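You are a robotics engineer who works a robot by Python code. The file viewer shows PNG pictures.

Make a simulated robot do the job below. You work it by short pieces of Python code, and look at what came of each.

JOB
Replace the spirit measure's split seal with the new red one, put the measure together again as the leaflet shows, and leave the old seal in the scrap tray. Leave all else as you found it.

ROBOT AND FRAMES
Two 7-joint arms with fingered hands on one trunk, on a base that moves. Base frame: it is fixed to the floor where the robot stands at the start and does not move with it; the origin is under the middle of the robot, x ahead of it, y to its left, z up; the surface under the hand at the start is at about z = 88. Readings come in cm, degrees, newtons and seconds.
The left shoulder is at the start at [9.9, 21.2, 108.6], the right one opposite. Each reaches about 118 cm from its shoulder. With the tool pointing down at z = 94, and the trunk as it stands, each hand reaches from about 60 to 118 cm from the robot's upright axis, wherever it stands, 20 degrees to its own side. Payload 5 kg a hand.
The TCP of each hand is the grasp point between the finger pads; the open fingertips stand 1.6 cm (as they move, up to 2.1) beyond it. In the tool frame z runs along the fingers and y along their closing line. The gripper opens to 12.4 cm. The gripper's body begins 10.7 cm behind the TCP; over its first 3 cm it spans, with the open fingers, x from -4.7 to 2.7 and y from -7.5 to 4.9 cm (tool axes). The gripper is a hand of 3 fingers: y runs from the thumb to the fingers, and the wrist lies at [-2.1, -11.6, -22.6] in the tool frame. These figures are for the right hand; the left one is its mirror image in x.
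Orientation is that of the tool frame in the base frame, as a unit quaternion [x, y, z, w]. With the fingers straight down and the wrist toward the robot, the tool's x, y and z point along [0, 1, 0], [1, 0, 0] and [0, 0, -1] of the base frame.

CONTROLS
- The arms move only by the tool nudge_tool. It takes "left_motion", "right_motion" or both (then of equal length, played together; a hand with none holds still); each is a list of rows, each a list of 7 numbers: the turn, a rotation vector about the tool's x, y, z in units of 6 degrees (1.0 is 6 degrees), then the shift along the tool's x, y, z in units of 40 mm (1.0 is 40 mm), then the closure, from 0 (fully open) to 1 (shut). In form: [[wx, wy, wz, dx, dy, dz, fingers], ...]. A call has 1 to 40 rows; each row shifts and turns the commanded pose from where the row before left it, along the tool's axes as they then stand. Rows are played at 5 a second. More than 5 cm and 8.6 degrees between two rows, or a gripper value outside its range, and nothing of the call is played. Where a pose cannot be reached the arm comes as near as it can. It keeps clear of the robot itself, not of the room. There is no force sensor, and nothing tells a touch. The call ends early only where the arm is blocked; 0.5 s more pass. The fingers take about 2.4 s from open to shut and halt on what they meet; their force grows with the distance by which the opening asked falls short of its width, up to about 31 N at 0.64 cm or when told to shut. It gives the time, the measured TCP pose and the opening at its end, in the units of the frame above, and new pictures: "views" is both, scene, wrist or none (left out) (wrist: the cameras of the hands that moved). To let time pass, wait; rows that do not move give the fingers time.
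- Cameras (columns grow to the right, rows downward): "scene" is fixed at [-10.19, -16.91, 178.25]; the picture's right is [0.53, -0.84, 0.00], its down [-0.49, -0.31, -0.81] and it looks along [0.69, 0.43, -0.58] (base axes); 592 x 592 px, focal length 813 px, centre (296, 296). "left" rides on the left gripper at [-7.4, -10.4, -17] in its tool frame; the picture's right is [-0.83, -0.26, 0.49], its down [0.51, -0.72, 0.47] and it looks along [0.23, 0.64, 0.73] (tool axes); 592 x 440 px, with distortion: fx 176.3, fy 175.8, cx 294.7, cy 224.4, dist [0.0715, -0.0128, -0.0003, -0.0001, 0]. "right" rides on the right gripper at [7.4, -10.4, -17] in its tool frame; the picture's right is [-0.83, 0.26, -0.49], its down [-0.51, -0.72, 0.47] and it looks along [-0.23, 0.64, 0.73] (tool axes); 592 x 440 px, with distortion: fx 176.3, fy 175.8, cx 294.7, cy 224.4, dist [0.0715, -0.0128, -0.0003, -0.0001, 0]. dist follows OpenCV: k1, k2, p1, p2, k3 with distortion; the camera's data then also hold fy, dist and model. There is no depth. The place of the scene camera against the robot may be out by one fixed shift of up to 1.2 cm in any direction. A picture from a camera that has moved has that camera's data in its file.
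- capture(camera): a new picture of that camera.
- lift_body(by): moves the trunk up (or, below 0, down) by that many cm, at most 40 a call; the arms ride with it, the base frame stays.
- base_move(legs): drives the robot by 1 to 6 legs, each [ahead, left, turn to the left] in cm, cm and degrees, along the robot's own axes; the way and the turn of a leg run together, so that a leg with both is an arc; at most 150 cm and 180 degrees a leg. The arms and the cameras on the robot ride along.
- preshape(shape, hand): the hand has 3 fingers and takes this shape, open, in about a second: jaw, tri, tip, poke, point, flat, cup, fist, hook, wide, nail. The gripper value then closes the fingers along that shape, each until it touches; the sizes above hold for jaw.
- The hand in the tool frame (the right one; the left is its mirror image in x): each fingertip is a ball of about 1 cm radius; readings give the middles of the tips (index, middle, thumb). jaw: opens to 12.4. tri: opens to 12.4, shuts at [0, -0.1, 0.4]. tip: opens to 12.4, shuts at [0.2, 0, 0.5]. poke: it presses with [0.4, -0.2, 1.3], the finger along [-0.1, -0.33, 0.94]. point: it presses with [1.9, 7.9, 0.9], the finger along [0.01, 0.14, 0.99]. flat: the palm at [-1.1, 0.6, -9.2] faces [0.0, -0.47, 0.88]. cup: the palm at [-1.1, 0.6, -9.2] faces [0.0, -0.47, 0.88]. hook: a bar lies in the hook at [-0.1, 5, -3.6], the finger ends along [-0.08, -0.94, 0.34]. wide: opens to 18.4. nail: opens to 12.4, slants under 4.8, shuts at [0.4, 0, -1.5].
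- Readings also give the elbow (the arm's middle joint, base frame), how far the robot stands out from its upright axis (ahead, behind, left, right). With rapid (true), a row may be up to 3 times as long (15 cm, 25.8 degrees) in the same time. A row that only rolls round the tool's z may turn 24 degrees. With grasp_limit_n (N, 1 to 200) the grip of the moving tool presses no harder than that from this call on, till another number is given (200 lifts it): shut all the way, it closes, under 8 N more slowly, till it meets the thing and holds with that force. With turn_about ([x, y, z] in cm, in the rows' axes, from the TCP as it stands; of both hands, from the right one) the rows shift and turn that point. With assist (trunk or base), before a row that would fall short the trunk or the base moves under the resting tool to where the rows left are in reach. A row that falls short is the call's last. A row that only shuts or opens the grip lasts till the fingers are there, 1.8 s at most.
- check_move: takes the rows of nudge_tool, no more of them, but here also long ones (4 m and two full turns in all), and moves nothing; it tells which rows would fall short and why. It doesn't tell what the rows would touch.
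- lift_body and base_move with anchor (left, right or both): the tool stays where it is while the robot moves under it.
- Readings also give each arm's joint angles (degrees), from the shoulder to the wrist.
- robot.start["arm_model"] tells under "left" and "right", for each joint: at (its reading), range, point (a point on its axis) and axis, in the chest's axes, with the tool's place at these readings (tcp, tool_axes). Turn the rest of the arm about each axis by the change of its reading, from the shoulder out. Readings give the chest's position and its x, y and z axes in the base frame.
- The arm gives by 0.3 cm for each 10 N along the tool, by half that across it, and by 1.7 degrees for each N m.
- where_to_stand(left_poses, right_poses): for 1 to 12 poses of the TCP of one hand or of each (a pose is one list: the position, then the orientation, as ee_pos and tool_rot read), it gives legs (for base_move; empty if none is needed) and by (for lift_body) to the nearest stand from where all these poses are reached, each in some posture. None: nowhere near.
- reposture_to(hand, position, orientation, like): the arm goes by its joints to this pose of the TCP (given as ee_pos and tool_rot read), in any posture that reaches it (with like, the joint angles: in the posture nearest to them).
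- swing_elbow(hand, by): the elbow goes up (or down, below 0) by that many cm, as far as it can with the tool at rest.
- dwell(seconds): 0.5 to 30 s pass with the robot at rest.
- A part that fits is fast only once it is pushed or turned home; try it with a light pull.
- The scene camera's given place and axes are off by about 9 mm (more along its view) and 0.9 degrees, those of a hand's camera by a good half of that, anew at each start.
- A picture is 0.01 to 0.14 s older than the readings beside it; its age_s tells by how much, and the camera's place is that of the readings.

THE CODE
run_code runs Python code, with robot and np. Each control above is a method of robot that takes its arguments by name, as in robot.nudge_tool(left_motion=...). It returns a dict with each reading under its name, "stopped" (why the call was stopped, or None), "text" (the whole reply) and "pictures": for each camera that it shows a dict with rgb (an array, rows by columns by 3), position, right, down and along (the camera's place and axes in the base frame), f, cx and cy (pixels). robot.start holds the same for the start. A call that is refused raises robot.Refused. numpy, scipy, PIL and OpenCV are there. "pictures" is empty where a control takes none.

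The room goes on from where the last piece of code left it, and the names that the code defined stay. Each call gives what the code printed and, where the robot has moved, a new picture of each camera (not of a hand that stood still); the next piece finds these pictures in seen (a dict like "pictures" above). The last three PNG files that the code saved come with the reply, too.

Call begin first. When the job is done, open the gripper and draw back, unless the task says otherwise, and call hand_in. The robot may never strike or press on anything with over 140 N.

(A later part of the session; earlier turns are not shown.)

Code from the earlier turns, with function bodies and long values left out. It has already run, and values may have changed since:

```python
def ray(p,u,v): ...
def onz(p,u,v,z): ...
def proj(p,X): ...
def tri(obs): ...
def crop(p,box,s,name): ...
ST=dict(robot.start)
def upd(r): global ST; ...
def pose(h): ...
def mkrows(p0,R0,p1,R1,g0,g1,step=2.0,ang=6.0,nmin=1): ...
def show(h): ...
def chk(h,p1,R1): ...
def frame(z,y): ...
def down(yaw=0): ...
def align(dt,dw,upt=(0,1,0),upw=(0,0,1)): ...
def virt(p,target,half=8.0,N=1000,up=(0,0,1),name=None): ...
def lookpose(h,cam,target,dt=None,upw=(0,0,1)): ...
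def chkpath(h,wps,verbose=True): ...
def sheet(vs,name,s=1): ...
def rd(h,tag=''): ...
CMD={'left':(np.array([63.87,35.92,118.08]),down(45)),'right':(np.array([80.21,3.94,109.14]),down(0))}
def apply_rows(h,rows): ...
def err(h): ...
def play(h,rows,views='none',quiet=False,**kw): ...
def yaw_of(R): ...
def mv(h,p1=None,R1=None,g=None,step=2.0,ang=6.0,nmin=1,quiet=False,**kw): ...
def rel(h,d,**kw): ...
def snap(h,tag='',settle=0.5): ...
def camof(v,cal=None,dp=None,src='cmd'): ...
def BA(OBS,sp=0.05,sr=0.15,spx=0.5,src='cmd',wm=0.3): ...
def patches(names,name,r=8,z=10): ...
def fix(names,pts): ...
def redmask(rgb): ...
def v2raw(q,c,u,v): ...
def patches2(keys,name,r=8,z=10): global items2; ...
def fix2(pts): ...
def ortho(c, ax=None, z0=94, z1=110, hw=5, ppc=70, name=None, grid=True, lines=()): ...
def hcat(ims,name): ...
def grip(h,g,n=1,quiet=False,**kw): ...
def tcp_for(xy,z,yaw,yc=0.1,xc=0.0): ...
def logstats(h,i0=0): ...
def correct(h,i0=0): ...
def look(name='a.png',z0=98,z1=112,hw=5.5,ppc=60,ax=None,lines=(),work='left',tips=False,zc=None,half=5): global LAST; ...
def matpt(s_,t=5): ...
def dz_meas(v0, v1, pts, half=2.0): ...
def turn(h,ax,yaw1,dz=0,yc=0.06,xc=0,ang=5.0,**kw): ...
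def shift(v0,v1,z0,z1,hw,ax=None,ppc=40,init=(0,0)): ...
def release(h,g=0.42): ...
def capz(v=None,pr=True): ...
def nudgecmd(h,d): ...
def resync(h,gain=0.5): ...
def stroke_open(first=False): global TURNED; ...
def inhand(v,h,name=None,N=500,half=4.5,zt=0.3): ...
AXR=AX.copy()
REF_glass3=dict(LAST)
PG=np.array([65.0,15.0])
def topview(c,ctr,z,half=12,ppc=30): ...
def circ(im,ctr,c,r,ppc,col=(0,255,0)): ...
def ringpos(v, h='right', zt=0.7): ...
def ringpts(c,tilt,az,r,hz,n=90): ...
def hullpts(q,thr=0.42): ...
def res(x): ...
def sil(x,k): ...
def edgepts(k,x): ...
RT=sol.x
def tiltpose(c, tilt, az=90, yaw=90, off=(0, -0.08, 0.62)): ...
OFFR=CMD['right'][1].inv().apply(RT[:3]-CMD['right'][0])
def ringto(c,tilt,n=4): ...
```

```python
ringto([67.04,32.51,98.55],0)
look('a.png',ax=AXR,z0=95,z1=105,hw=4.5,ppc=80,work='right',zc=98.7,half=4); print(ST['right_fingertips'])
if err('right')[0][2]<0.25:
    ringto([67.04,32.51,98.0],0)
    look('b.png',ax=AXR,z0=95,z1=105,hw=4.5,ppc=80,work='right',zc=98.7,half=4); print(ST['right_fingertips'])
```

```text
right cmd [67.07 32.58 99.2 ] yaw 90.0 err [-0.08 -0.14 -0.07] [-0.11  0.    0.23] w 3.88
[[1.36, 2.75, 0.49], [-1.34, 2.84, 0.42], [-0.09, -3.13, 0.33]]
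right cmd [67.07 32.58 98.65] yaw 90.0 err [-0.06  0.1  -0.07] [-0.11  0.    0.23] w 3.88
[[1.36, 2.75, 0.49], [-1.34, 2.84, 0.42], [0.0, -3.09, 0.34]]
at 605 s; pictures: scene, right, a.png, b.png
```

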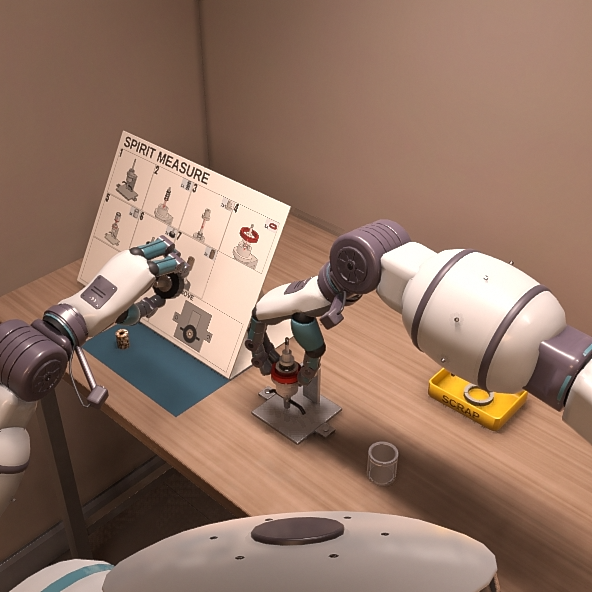

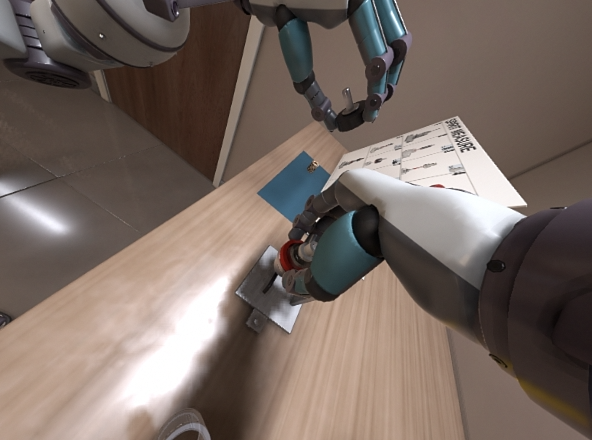

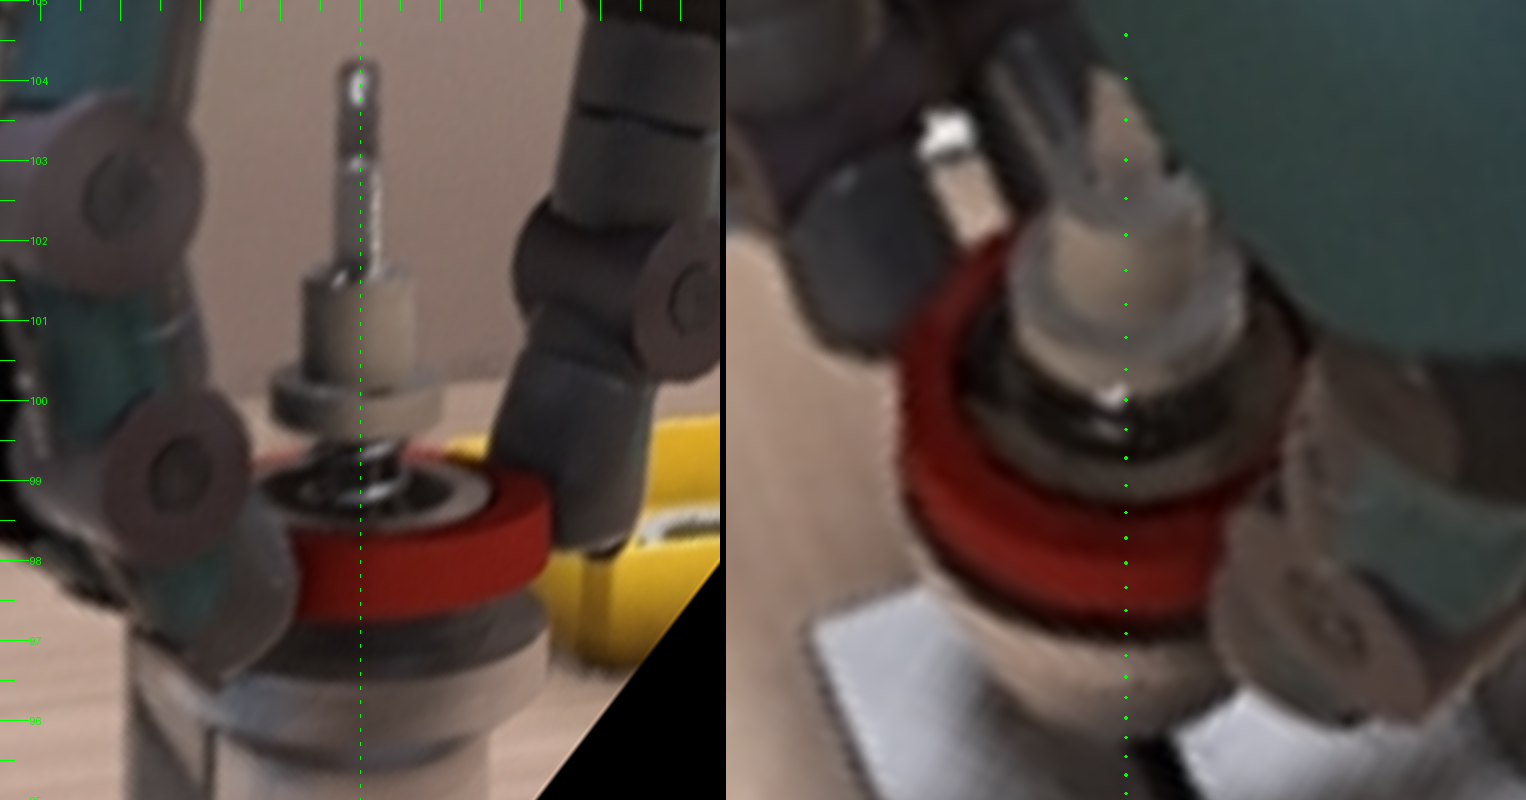

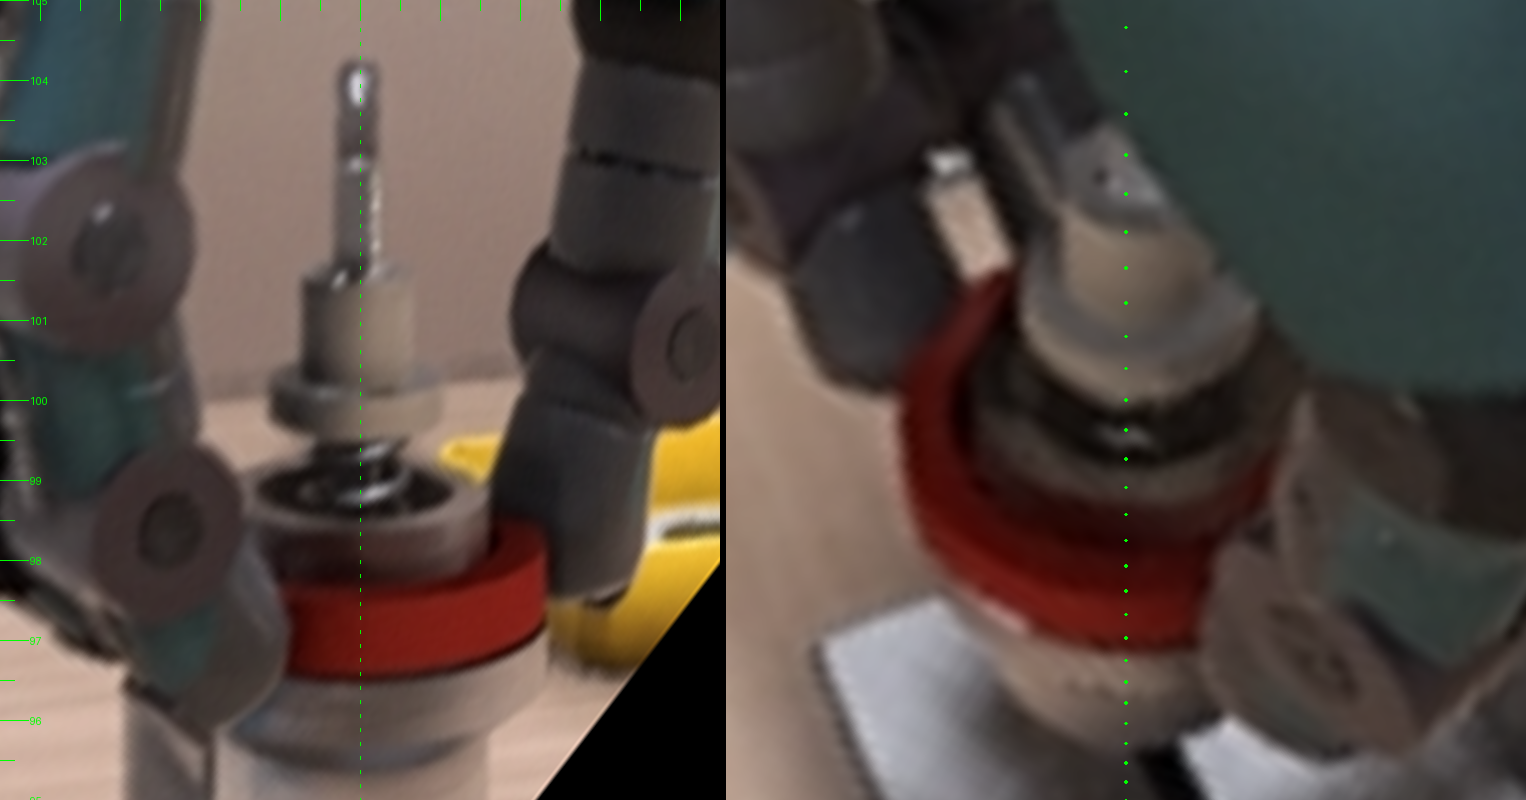

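```python
ringto([67.04,32.49,97.8],0)
upd(robot.dwell(seconds=0.5))
ringto([67.04,32.49,97.92],0,n=1)
play('right',[[0,0,0,0,0,0,g] for g in(0.74,0.7,0.66,0.62,0.58,0.54,0.5,0.45)])
mv('right',*tcp_for(AXR,102,90,0),step=0.6)
mv('right',*tcp_for(AXR,110,90,0),step=1.2)
look('a.png',ax=AXR,z0=95,z1=105,hw=4.5,ppc=80,work='right',zc=98.7,half=4)
```

```text
right cmd [67.07 32.56 98.45] yaw 90.0 err [-0.05 -0.11  0.01] [-0.11  0.    0.23] w 3.88
right cmd [67.07 32.56 98.57] yaw 90.0 err [-0.   -0.11  0.09] [-0.11  0.    0.23] w 3.88
right cmd [67.07 32.56 98.57] yaw 90.0 err [-0.   -0.11  0.11] [-0.11  0.    0.23] w 6.66
right cmd [ 67.05  32.52 102.  ] yaw 90.0 err [ 0.05 -0.14 -0.02] [-0.11  0.    0.23] w 6.66
right cmd [ 67.05  32.52 110.  ] yaw 90.0 err [-0.03 -0.09 -0.03] [-0.11  0.    0.23] w 6.66
at 614 s; pictures: scene, right, a.png
```

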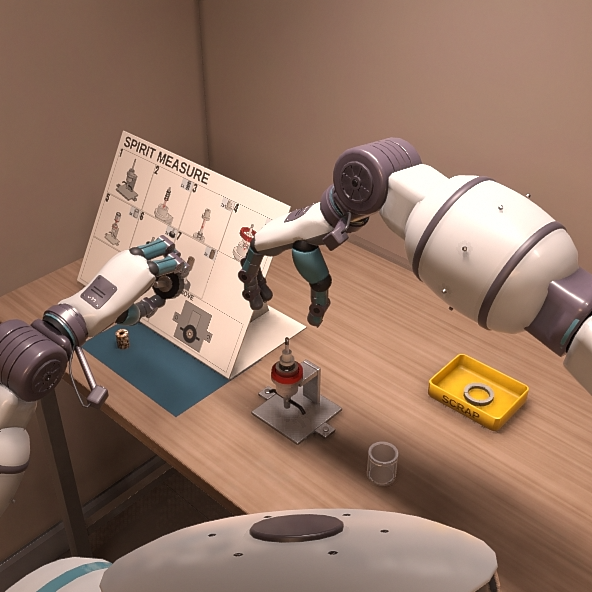

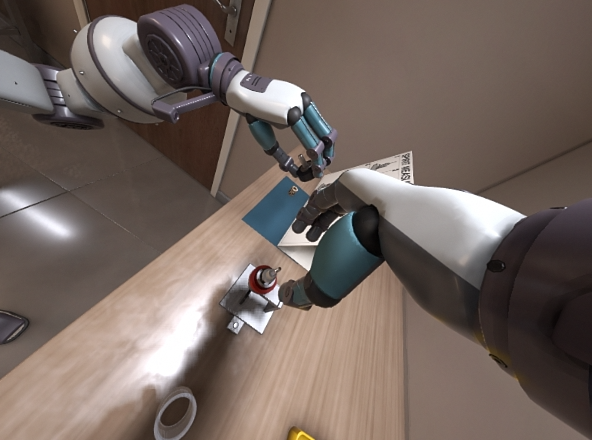

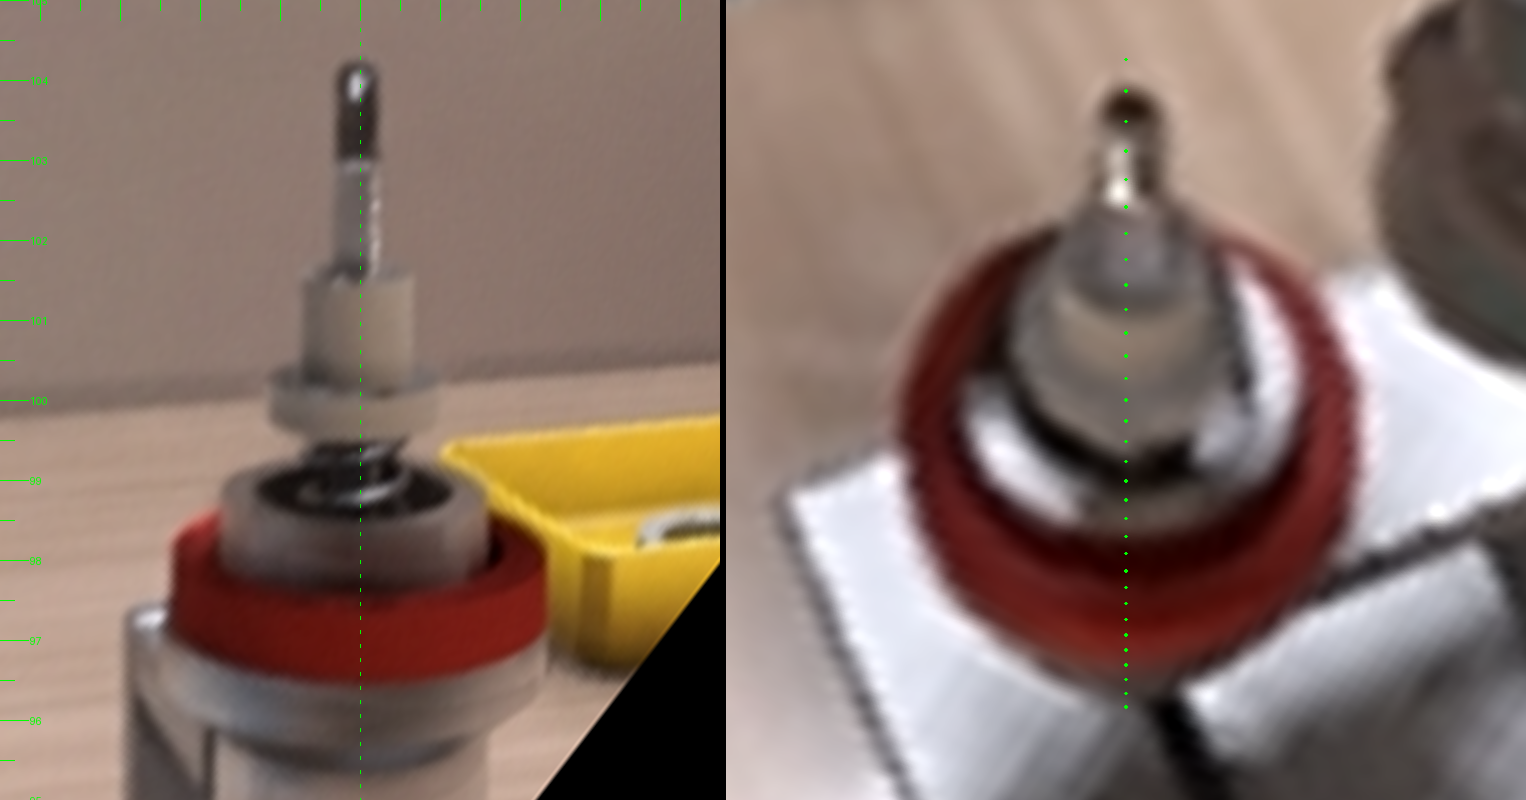

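```python
mv('right',*tcp_for(PG,108,80,0),g=0.44)
mv('right',*tcp_for(PG,96,80,0),step=1.5); v1=snap('right')
mv('right',*tcp_for(PG,94.6,80,0),step=0.5); v2=snap('right')
hcat([circ(circ(topview(camof(v),PG,92.65,4,80),PG,PG,2.1,80),PG,PG,1.75,80) for v in(v1,v2)],'a.png')
```

```text
right cmd [ 65.  15. 108.] yaw 80.0 err [-0.06  0.08 -0.05] [ 0.1  -0.12  0.13] w 6.79
right cmd [65. 15. 96.] yaw 80.0 err [ 0.08 -0.18 -0.23] [-0.01 -0.11  0.13] w 6.79
right cmd [65.  15.  94.6] yaw 80.0 err [-0.   -0.08 -0.06] [ 0.1  -0.12  0.13] w 6.79
at 621 s; pictures: scene, right, a.png
```

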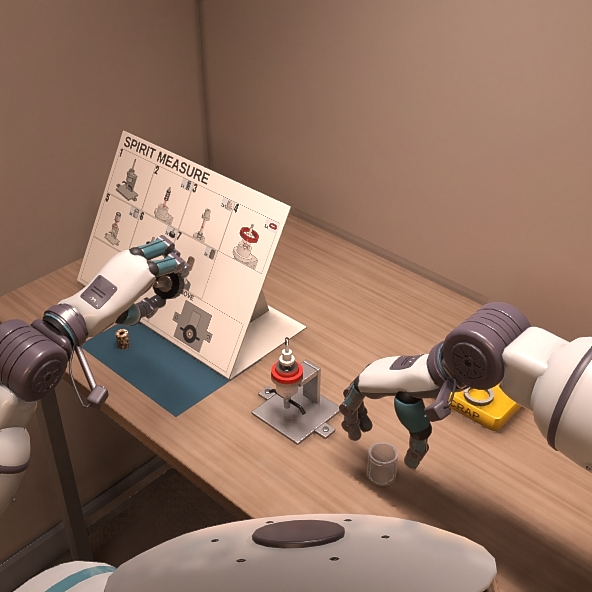

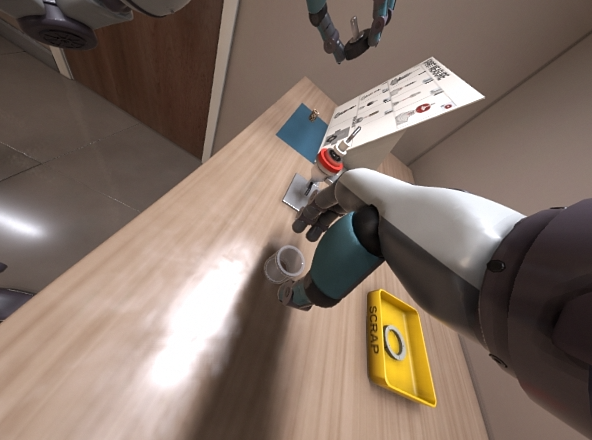

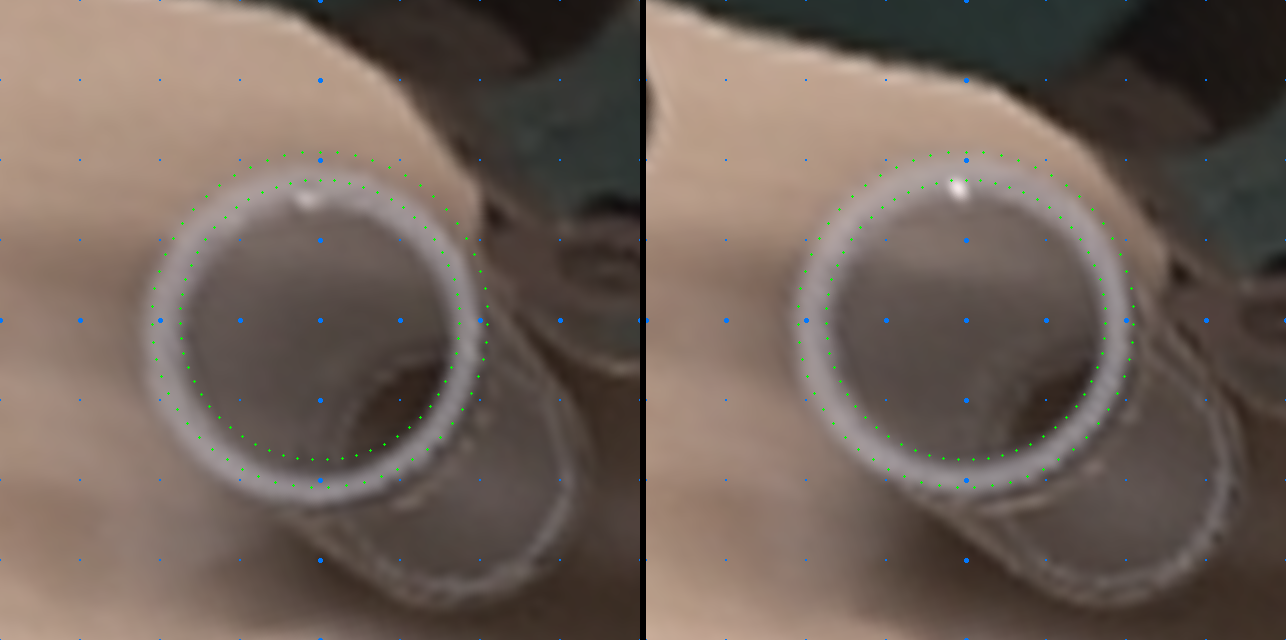

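```python
PG2=PG+[-0.1,0.05]
mv('right',*tcp_for(PG2,91.7,80,-0.05),step=0.5)
grip('right',0.6,2); grip('right',1.0,1,grasp_limit_n=12); upd(robot.dwell(seconds=1.0)); print(ST['right_fingertips'])
va=snap('right')
rel('right',[0,0,2],step=0.4); vb=snap('right')
hcat([inhand(v,'right',zt=1.5) for v in(REF_glass3['right'],va,vb)],'b.png')
mv('right',*tcp_for(PG2,110,80,-0.05),step=1.5)
mv('right',*tcp_for(AXR,110,80,-0.05),step=1.5)
mv('right',*tcp_for(AXR,109,80,-0.05),step=0.3)
look('a.png',ax=AXR,z0=97,z1=111,hw=4.5,ppc=60,work='right',zc=105,half=5.5)
```

```text
right cmd [64.91 15.1  91.7 ] yaw 80.0 err [-0.02 -0.14  0.  ] [ 0.1  -0.12  0.13] w 6.79
right g 0.6 w 4.96 tips [[1.17, 3.53, 0.53], [-1.15, 3.44, 0.48], [-0.04, -3.49, 0.3]] err [-0.02 -0.14  0.01] [ 0.1  -0.12  0.13]
right g 1.0 w 3.54 tips [[1.21, 2.56, 0.48], [-1.19, 2.59, 0.5], [-0.12, -2.78, 0.24]] err [-0.02 -0.14  0.  ] [-0.01 -0.11  0.13]
[[1.21, 2.56, 0.48], [-1.19, 2.56, 0.43], [-0.12, -2.78, 0.24]]
right cmd [64.91 15.1  93.7 ] yaw 80.0 err [-0.02  0.01  0.  ] [ 0.1  -0.12  0.13] w 3.54
right cmd [ 64.91  15.1  110.  ] yaw 80.0 err [-0.07 -0.03 -0.01] [ 0.1  -0.12  0.13] w 3.43
right cmd [ 67.06  32.57 110.  ] yaw 80.0 err [-0.11  0.16 -0.18] [-0.12 -0.1   0.24] w 3.43
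right cmd [ 67.06  32.57 109.  ] yaw 80.0 err [ 0.06 -0.05 -0.12] [-0.01 -0.11  0.24] w 3.43
at 636 s; pictures: scene, right, b.png, a.png
```

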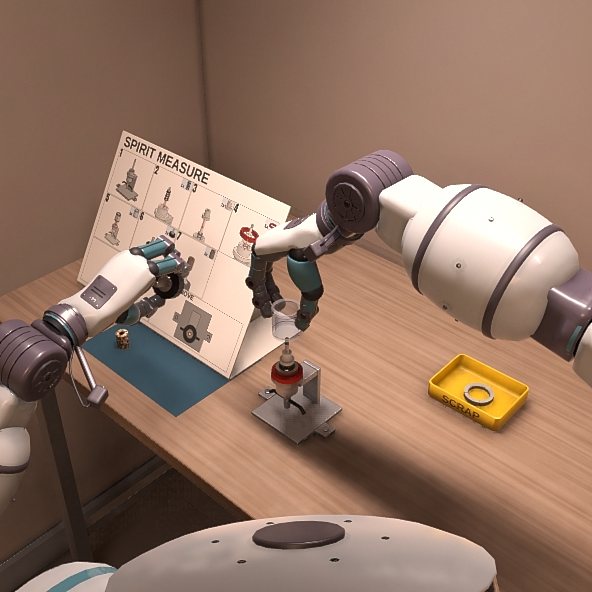

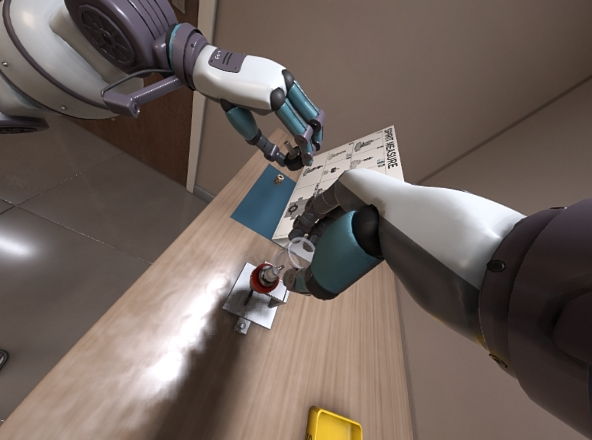

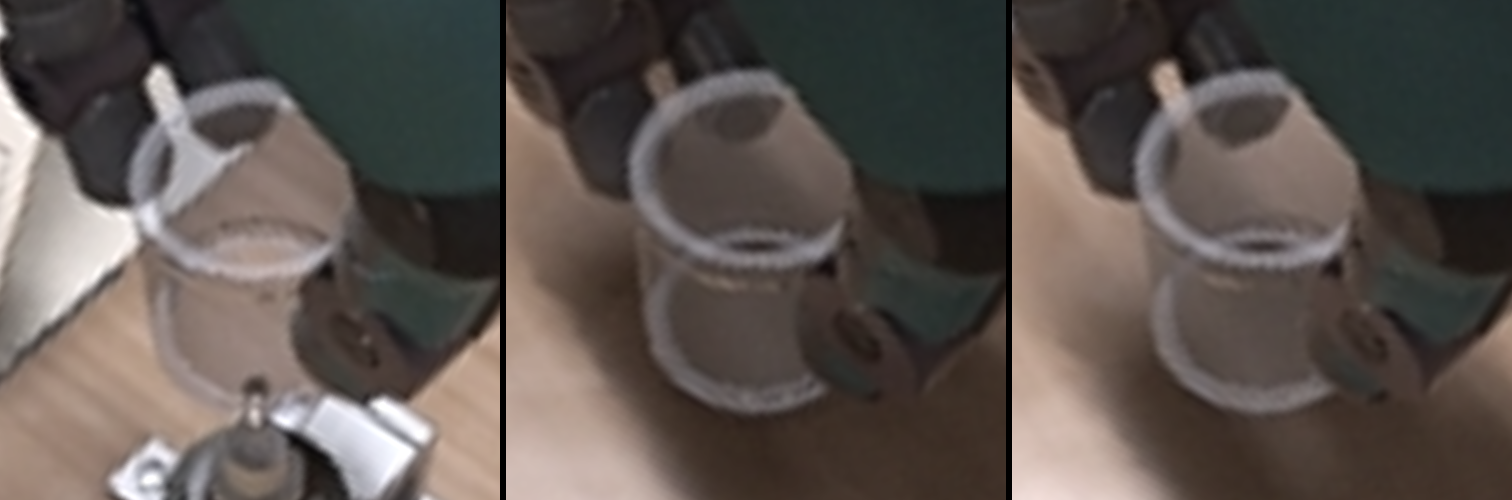

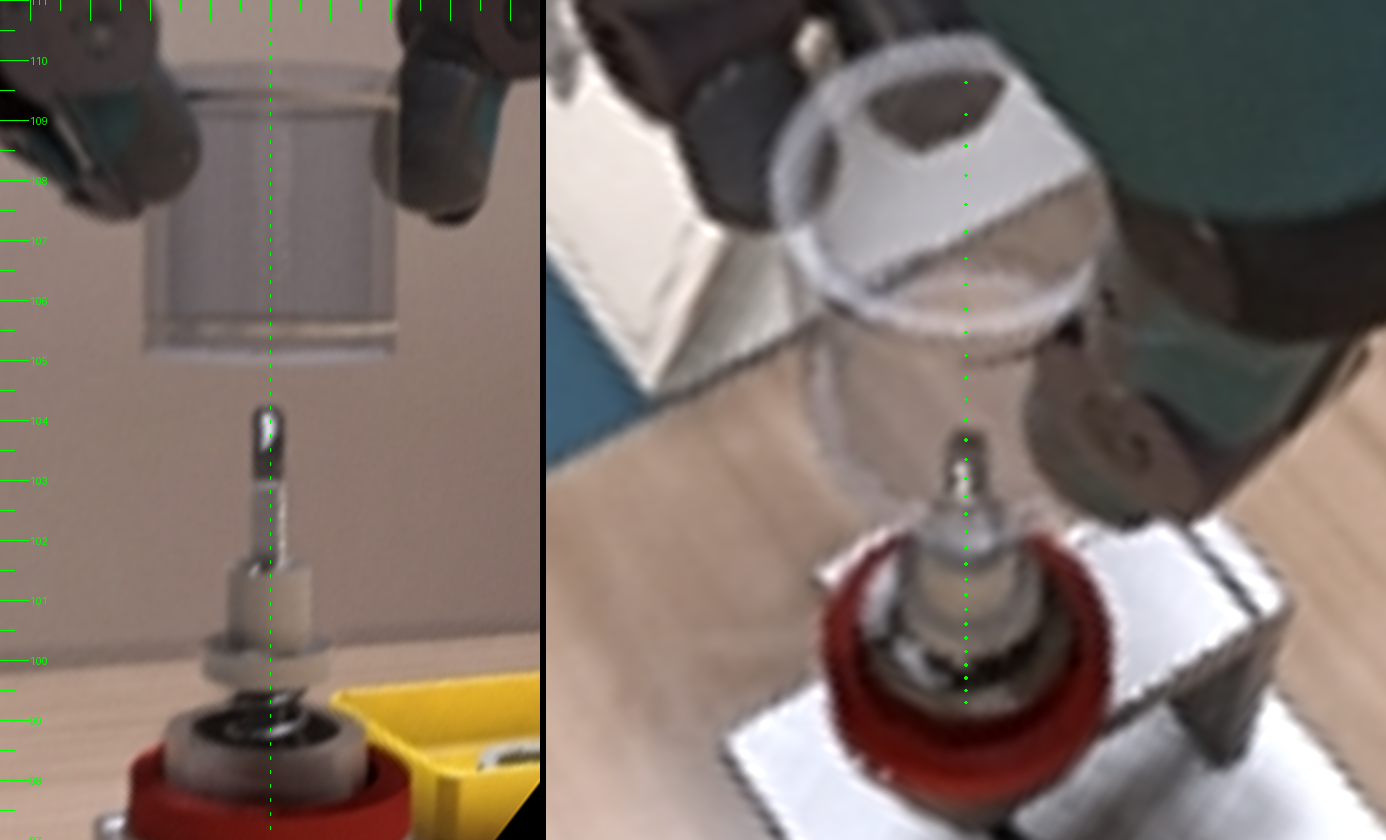

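```python
mv('right',*tcp_for(AXR,104,80,-0.05),step=0.6)
mv('right',*tcp_for(AXR,103.1,80,-0.05),step=0.2)
look('a.png',ax=AXR,z0=96,z1=105,hw=4,ppc=100,work='right',zc=99.5,half=3.6,lines=[(2.1,99.43)])
```

```text
right cmd [ 67.06  32.57 104.  ] yaw 80.0 err [-0.21 -0.05 -0.16] [ 0.22 -0.13  0.13] w 3.48
right cmd [ 67.06  32.57 103.1 ] yaw 80.0 err [-0.1  -0.14 -0.05] [ 0.22 -0.13  0.13] w 3.48
at 640 s; pictures: scene, right, a.png
```

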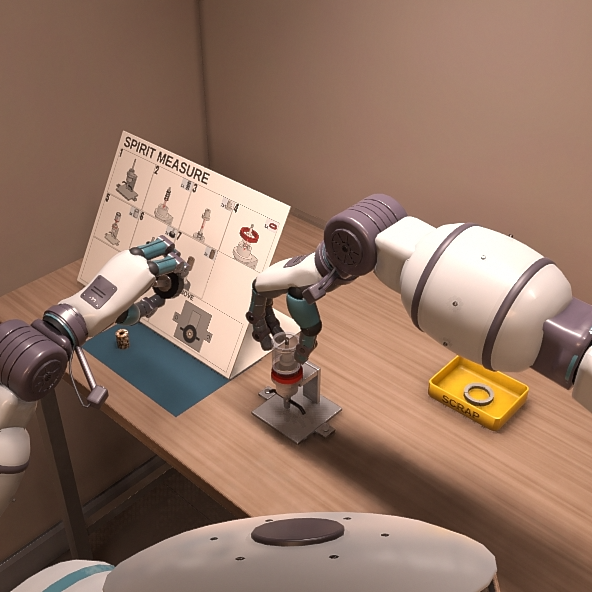

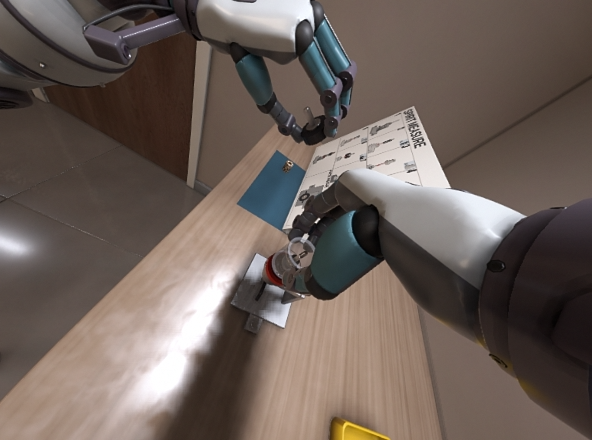

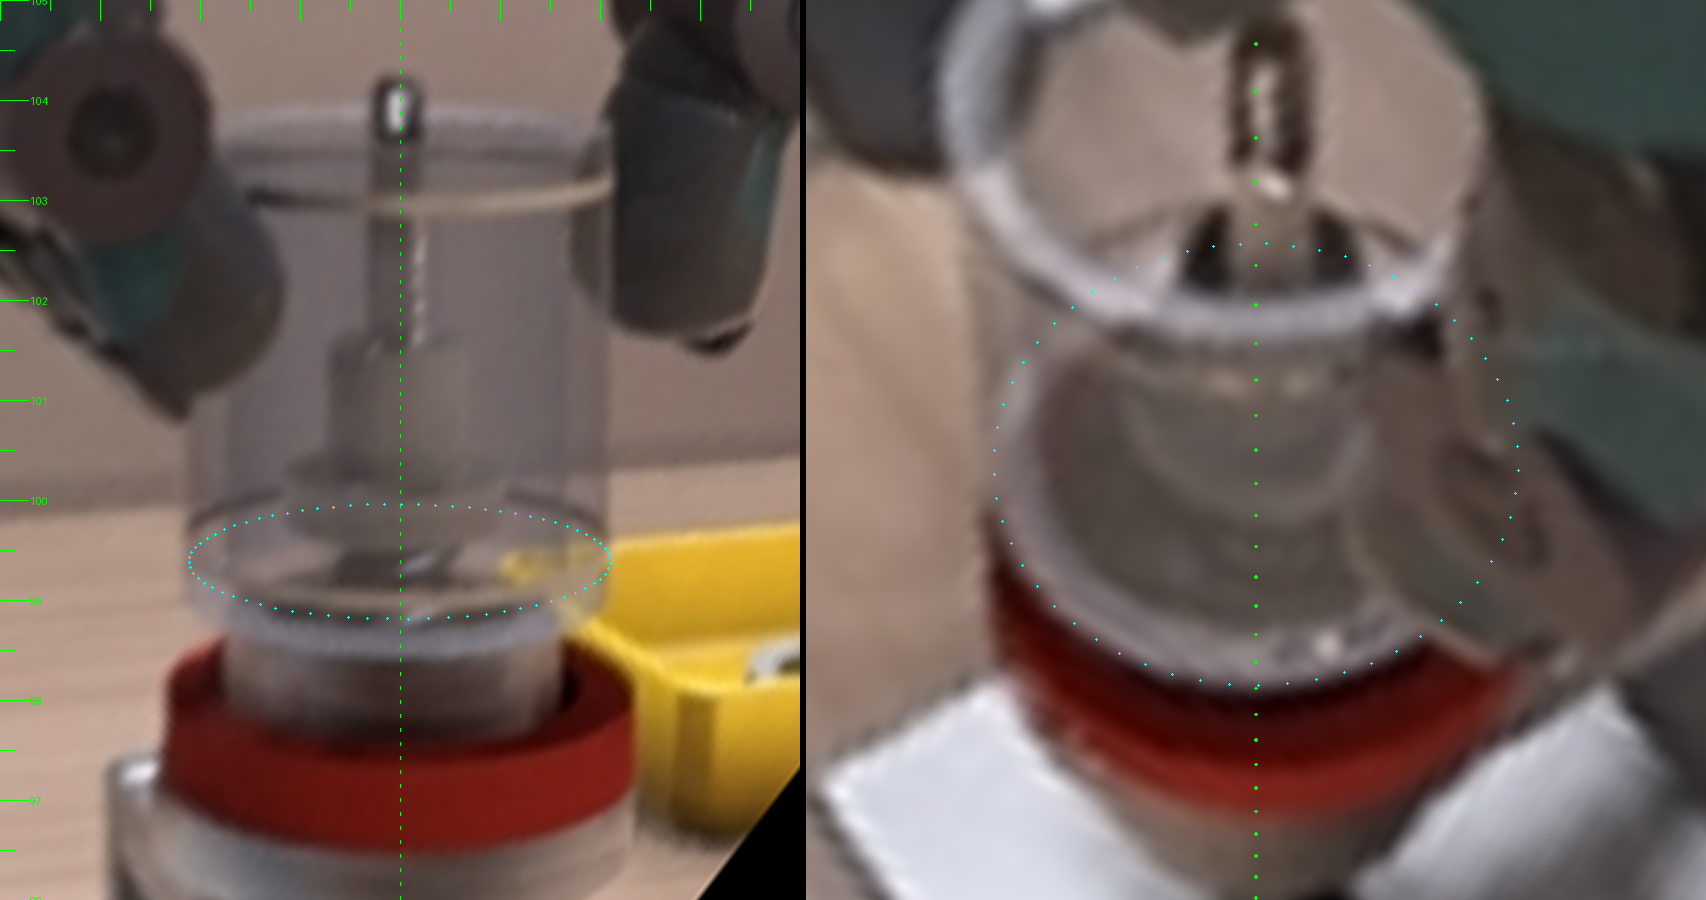

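```python
AXG=AXR+[0.1,-0.02]
mv('right',*tcp_for(AXG,102.95,80,-0.05),step=0.1)
look('a.png',ax=AXR,z0=96,z1=105,hw=4,ppc=100,work='right',zc=99.5,half=3.6,lines=[(2.1,99.28)])
```

```text
right cmd [ 67.16  32.55 102.95] yaw 80.0 err [-0.15  0.14 -0.08] [ 0.09 -0.24  0.24] w 3.48
at 641 s; pictures: scene, a.png
```

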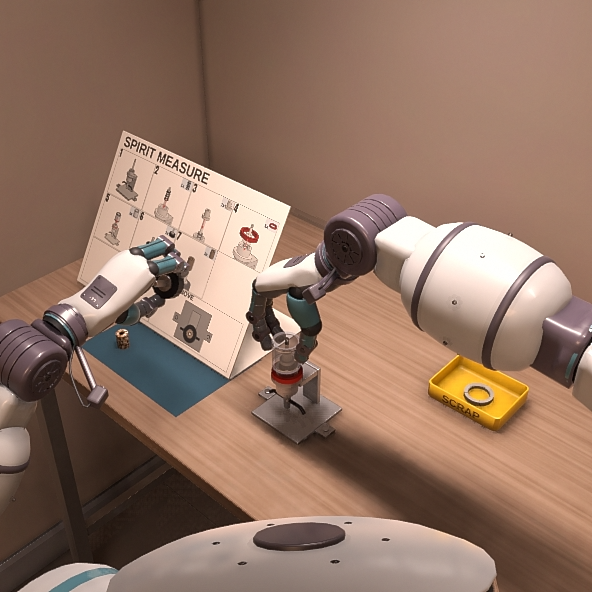

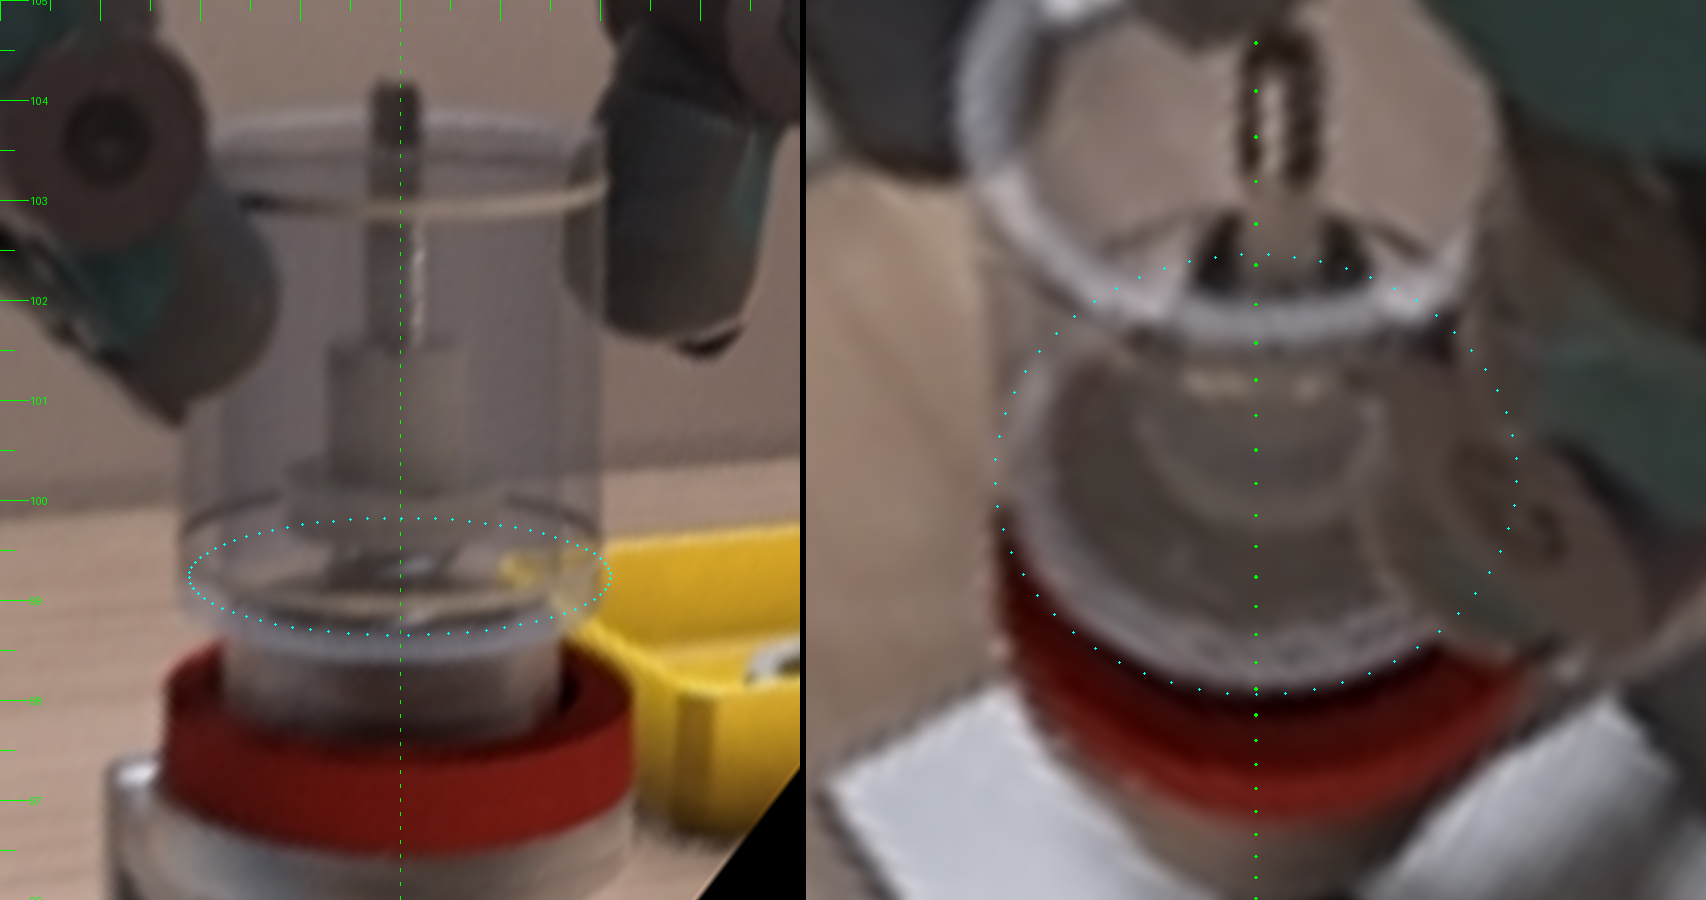

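```python
AXG=AXG+[0.05,-0.07]
mv('right',*tcp_for(AXG,102.9,80,-0.05),step=0.1)
look('a.png',ax=AXR,z0=96,z1=105,hw=4,ppc=100,work='right',zc=99.5,half=3.6,lines=[(2.1,99.25)])
```

```text
right cmd [ 67.21  32.48 102.9 ] yaw 80.0 err [-0.08 -0.    0.02] [ 0.22 -0.13  0.13] w 3.47
at 642 s; pictures: scene, a.png
```

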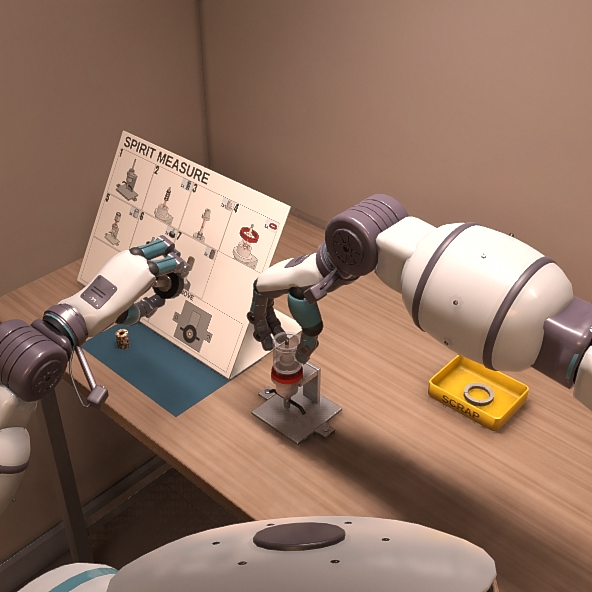

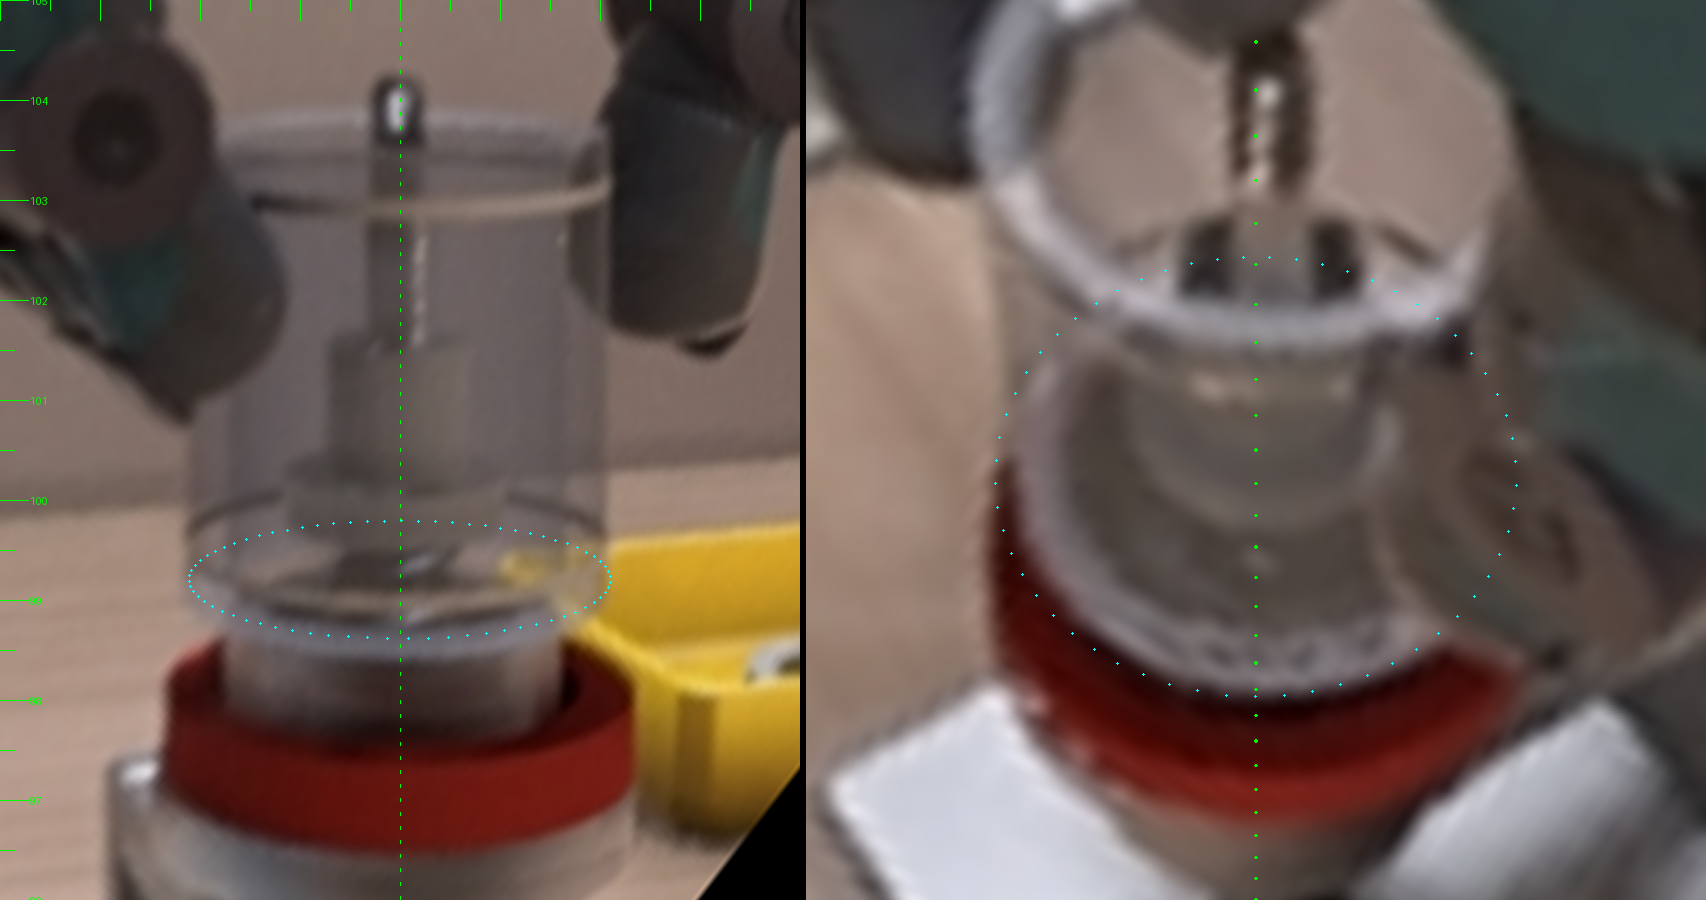

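```python
AXG=AXG+[-0.01,0.02]
mv('right',*tcp_for(AXG,102.4,80,-0.05),step=0.1)
look('a.png',ax=AXR,z0=96,z1=105,hw=4,ppc=100,work='right',zc=99.5,half=3.6); print(ST['right_fingertips'])
```

```text
right cmd [ 67.2  32.5 102.4] yaw 80.0 err [ 0.03 -0.1   0.02] [ 0.22 -0.13  0.13] w 3.47
[[1.2, 2.62, 0.44], [-1.32, 2.55, 0.43], [0.08, -2.9, 0.28]]
at 645 s; pictures: scene, right, a.png
```

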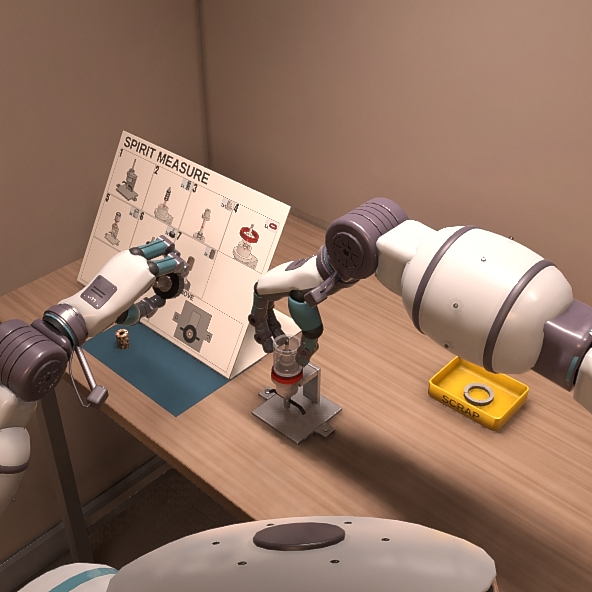

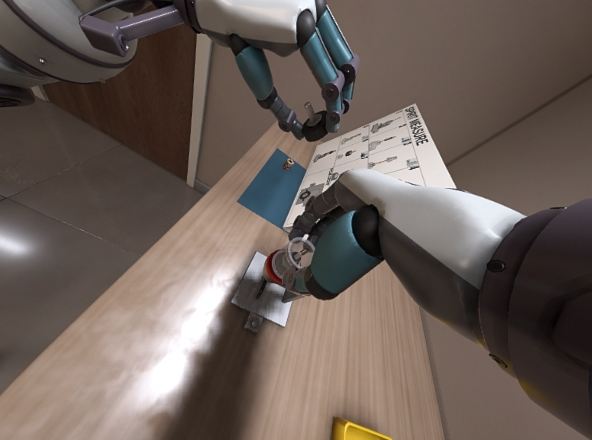

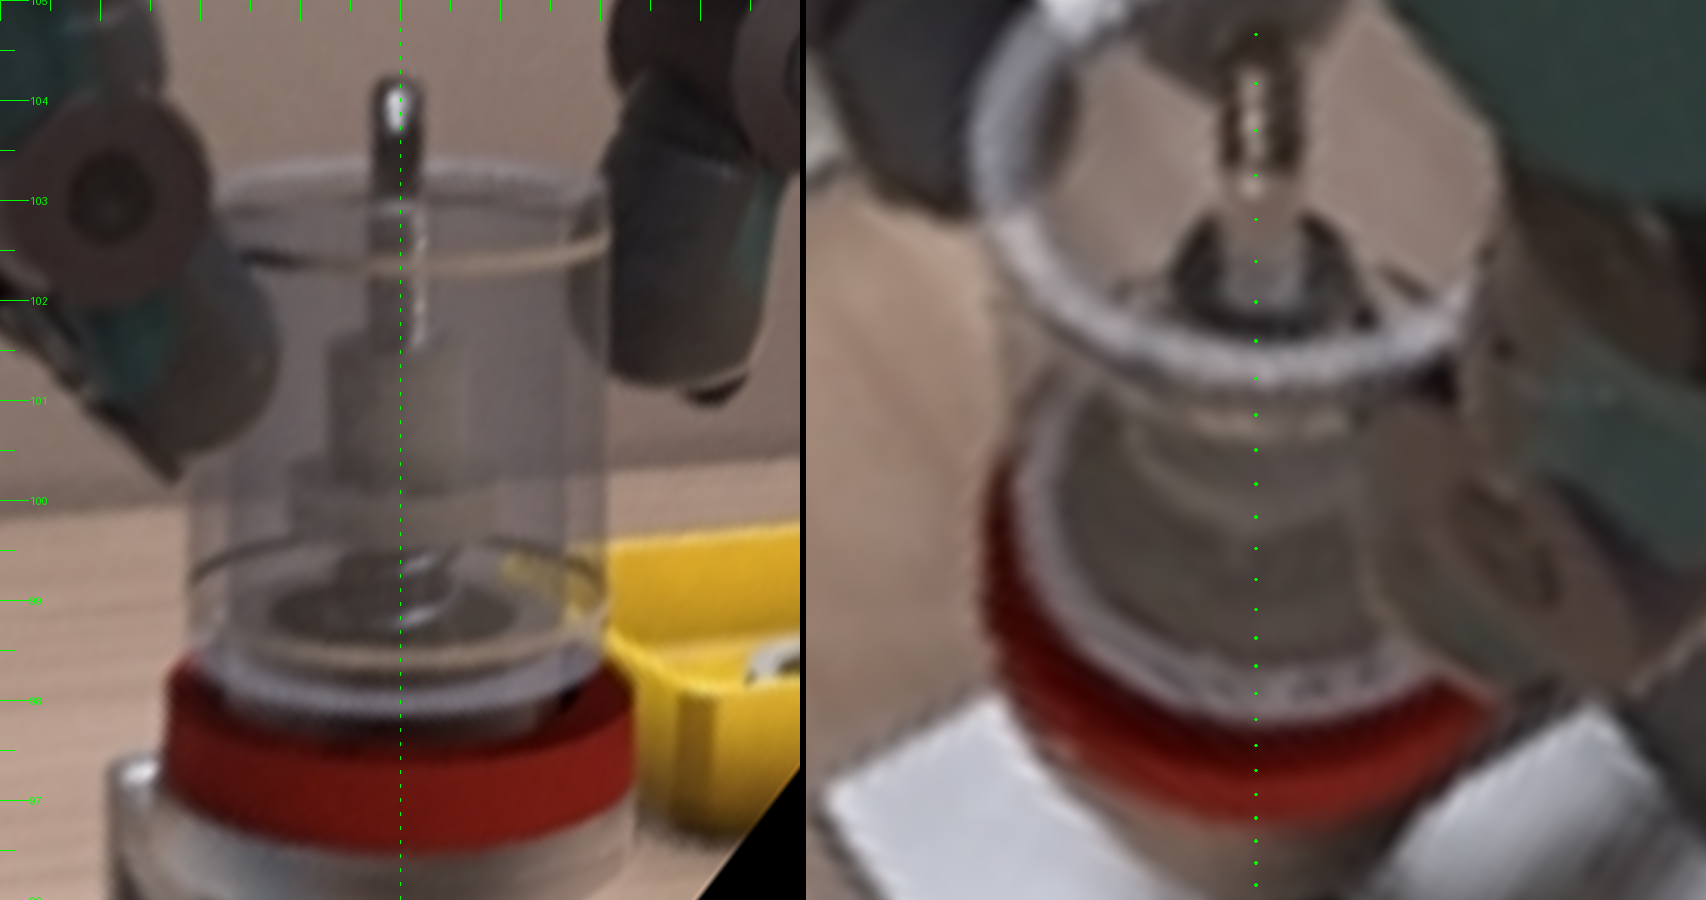

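```python
AXG=AXG+[-0.03,0.02]
mv('right',*tcp_for(AXG,101.85,80,-0.05),step=0.1)
look('b.png',ax=AXR,z0=96,z1=105,hw=4,ppc=100,work='right',zc=99.5,half=3.6); print(ST['right_fingertips'])
mv('right',*tcp_for(AXG,101.95,80,-0.05),step=0.1)
play('right',[[0,0,0,0,0,0,g] for g in(0.78,0.74,0.7,0.66,0.62,0.58,0.54,0.5,0.45)])
mv('right',*tcp_for(AXR,110,80,0),step=1.0)
look('a.png',ax=AXR,z0=96,z1=105,hw=4,ppc=100,work='right',zc=100.5,half=4)
```

```text
right cmd [ 67.17  32.52 101.85] yaw 80.0 err [0.04 0.03 0.16] [ 0.33 -0.14  0.13] w 3.42
[[1.2, 2.62, 0.44], [-1.32, 2.55, 0.43], [0.02, -2.88, 0.27]]
right cmd [ 67.17  32.52 101.95] yaw 80.0 err [ 0.04 -0.    0.08] [ 0.33 -0.14  0.13] w 3.42
right cmd [ 67.17  32.52 101.95] yaw 80.0 err [ 0.06 -0.14 -0.02] [ 0.22 -0.13  0.13] w 6.62
right cmd [ 67.05  32.52 110.  ] yaw 80.0 err [ 0.06 -0.05 -0.11] [ 0.1  -0.12  0.24] w 6.62
at 653 s; pictures: scene, right, b.png, a.png
```

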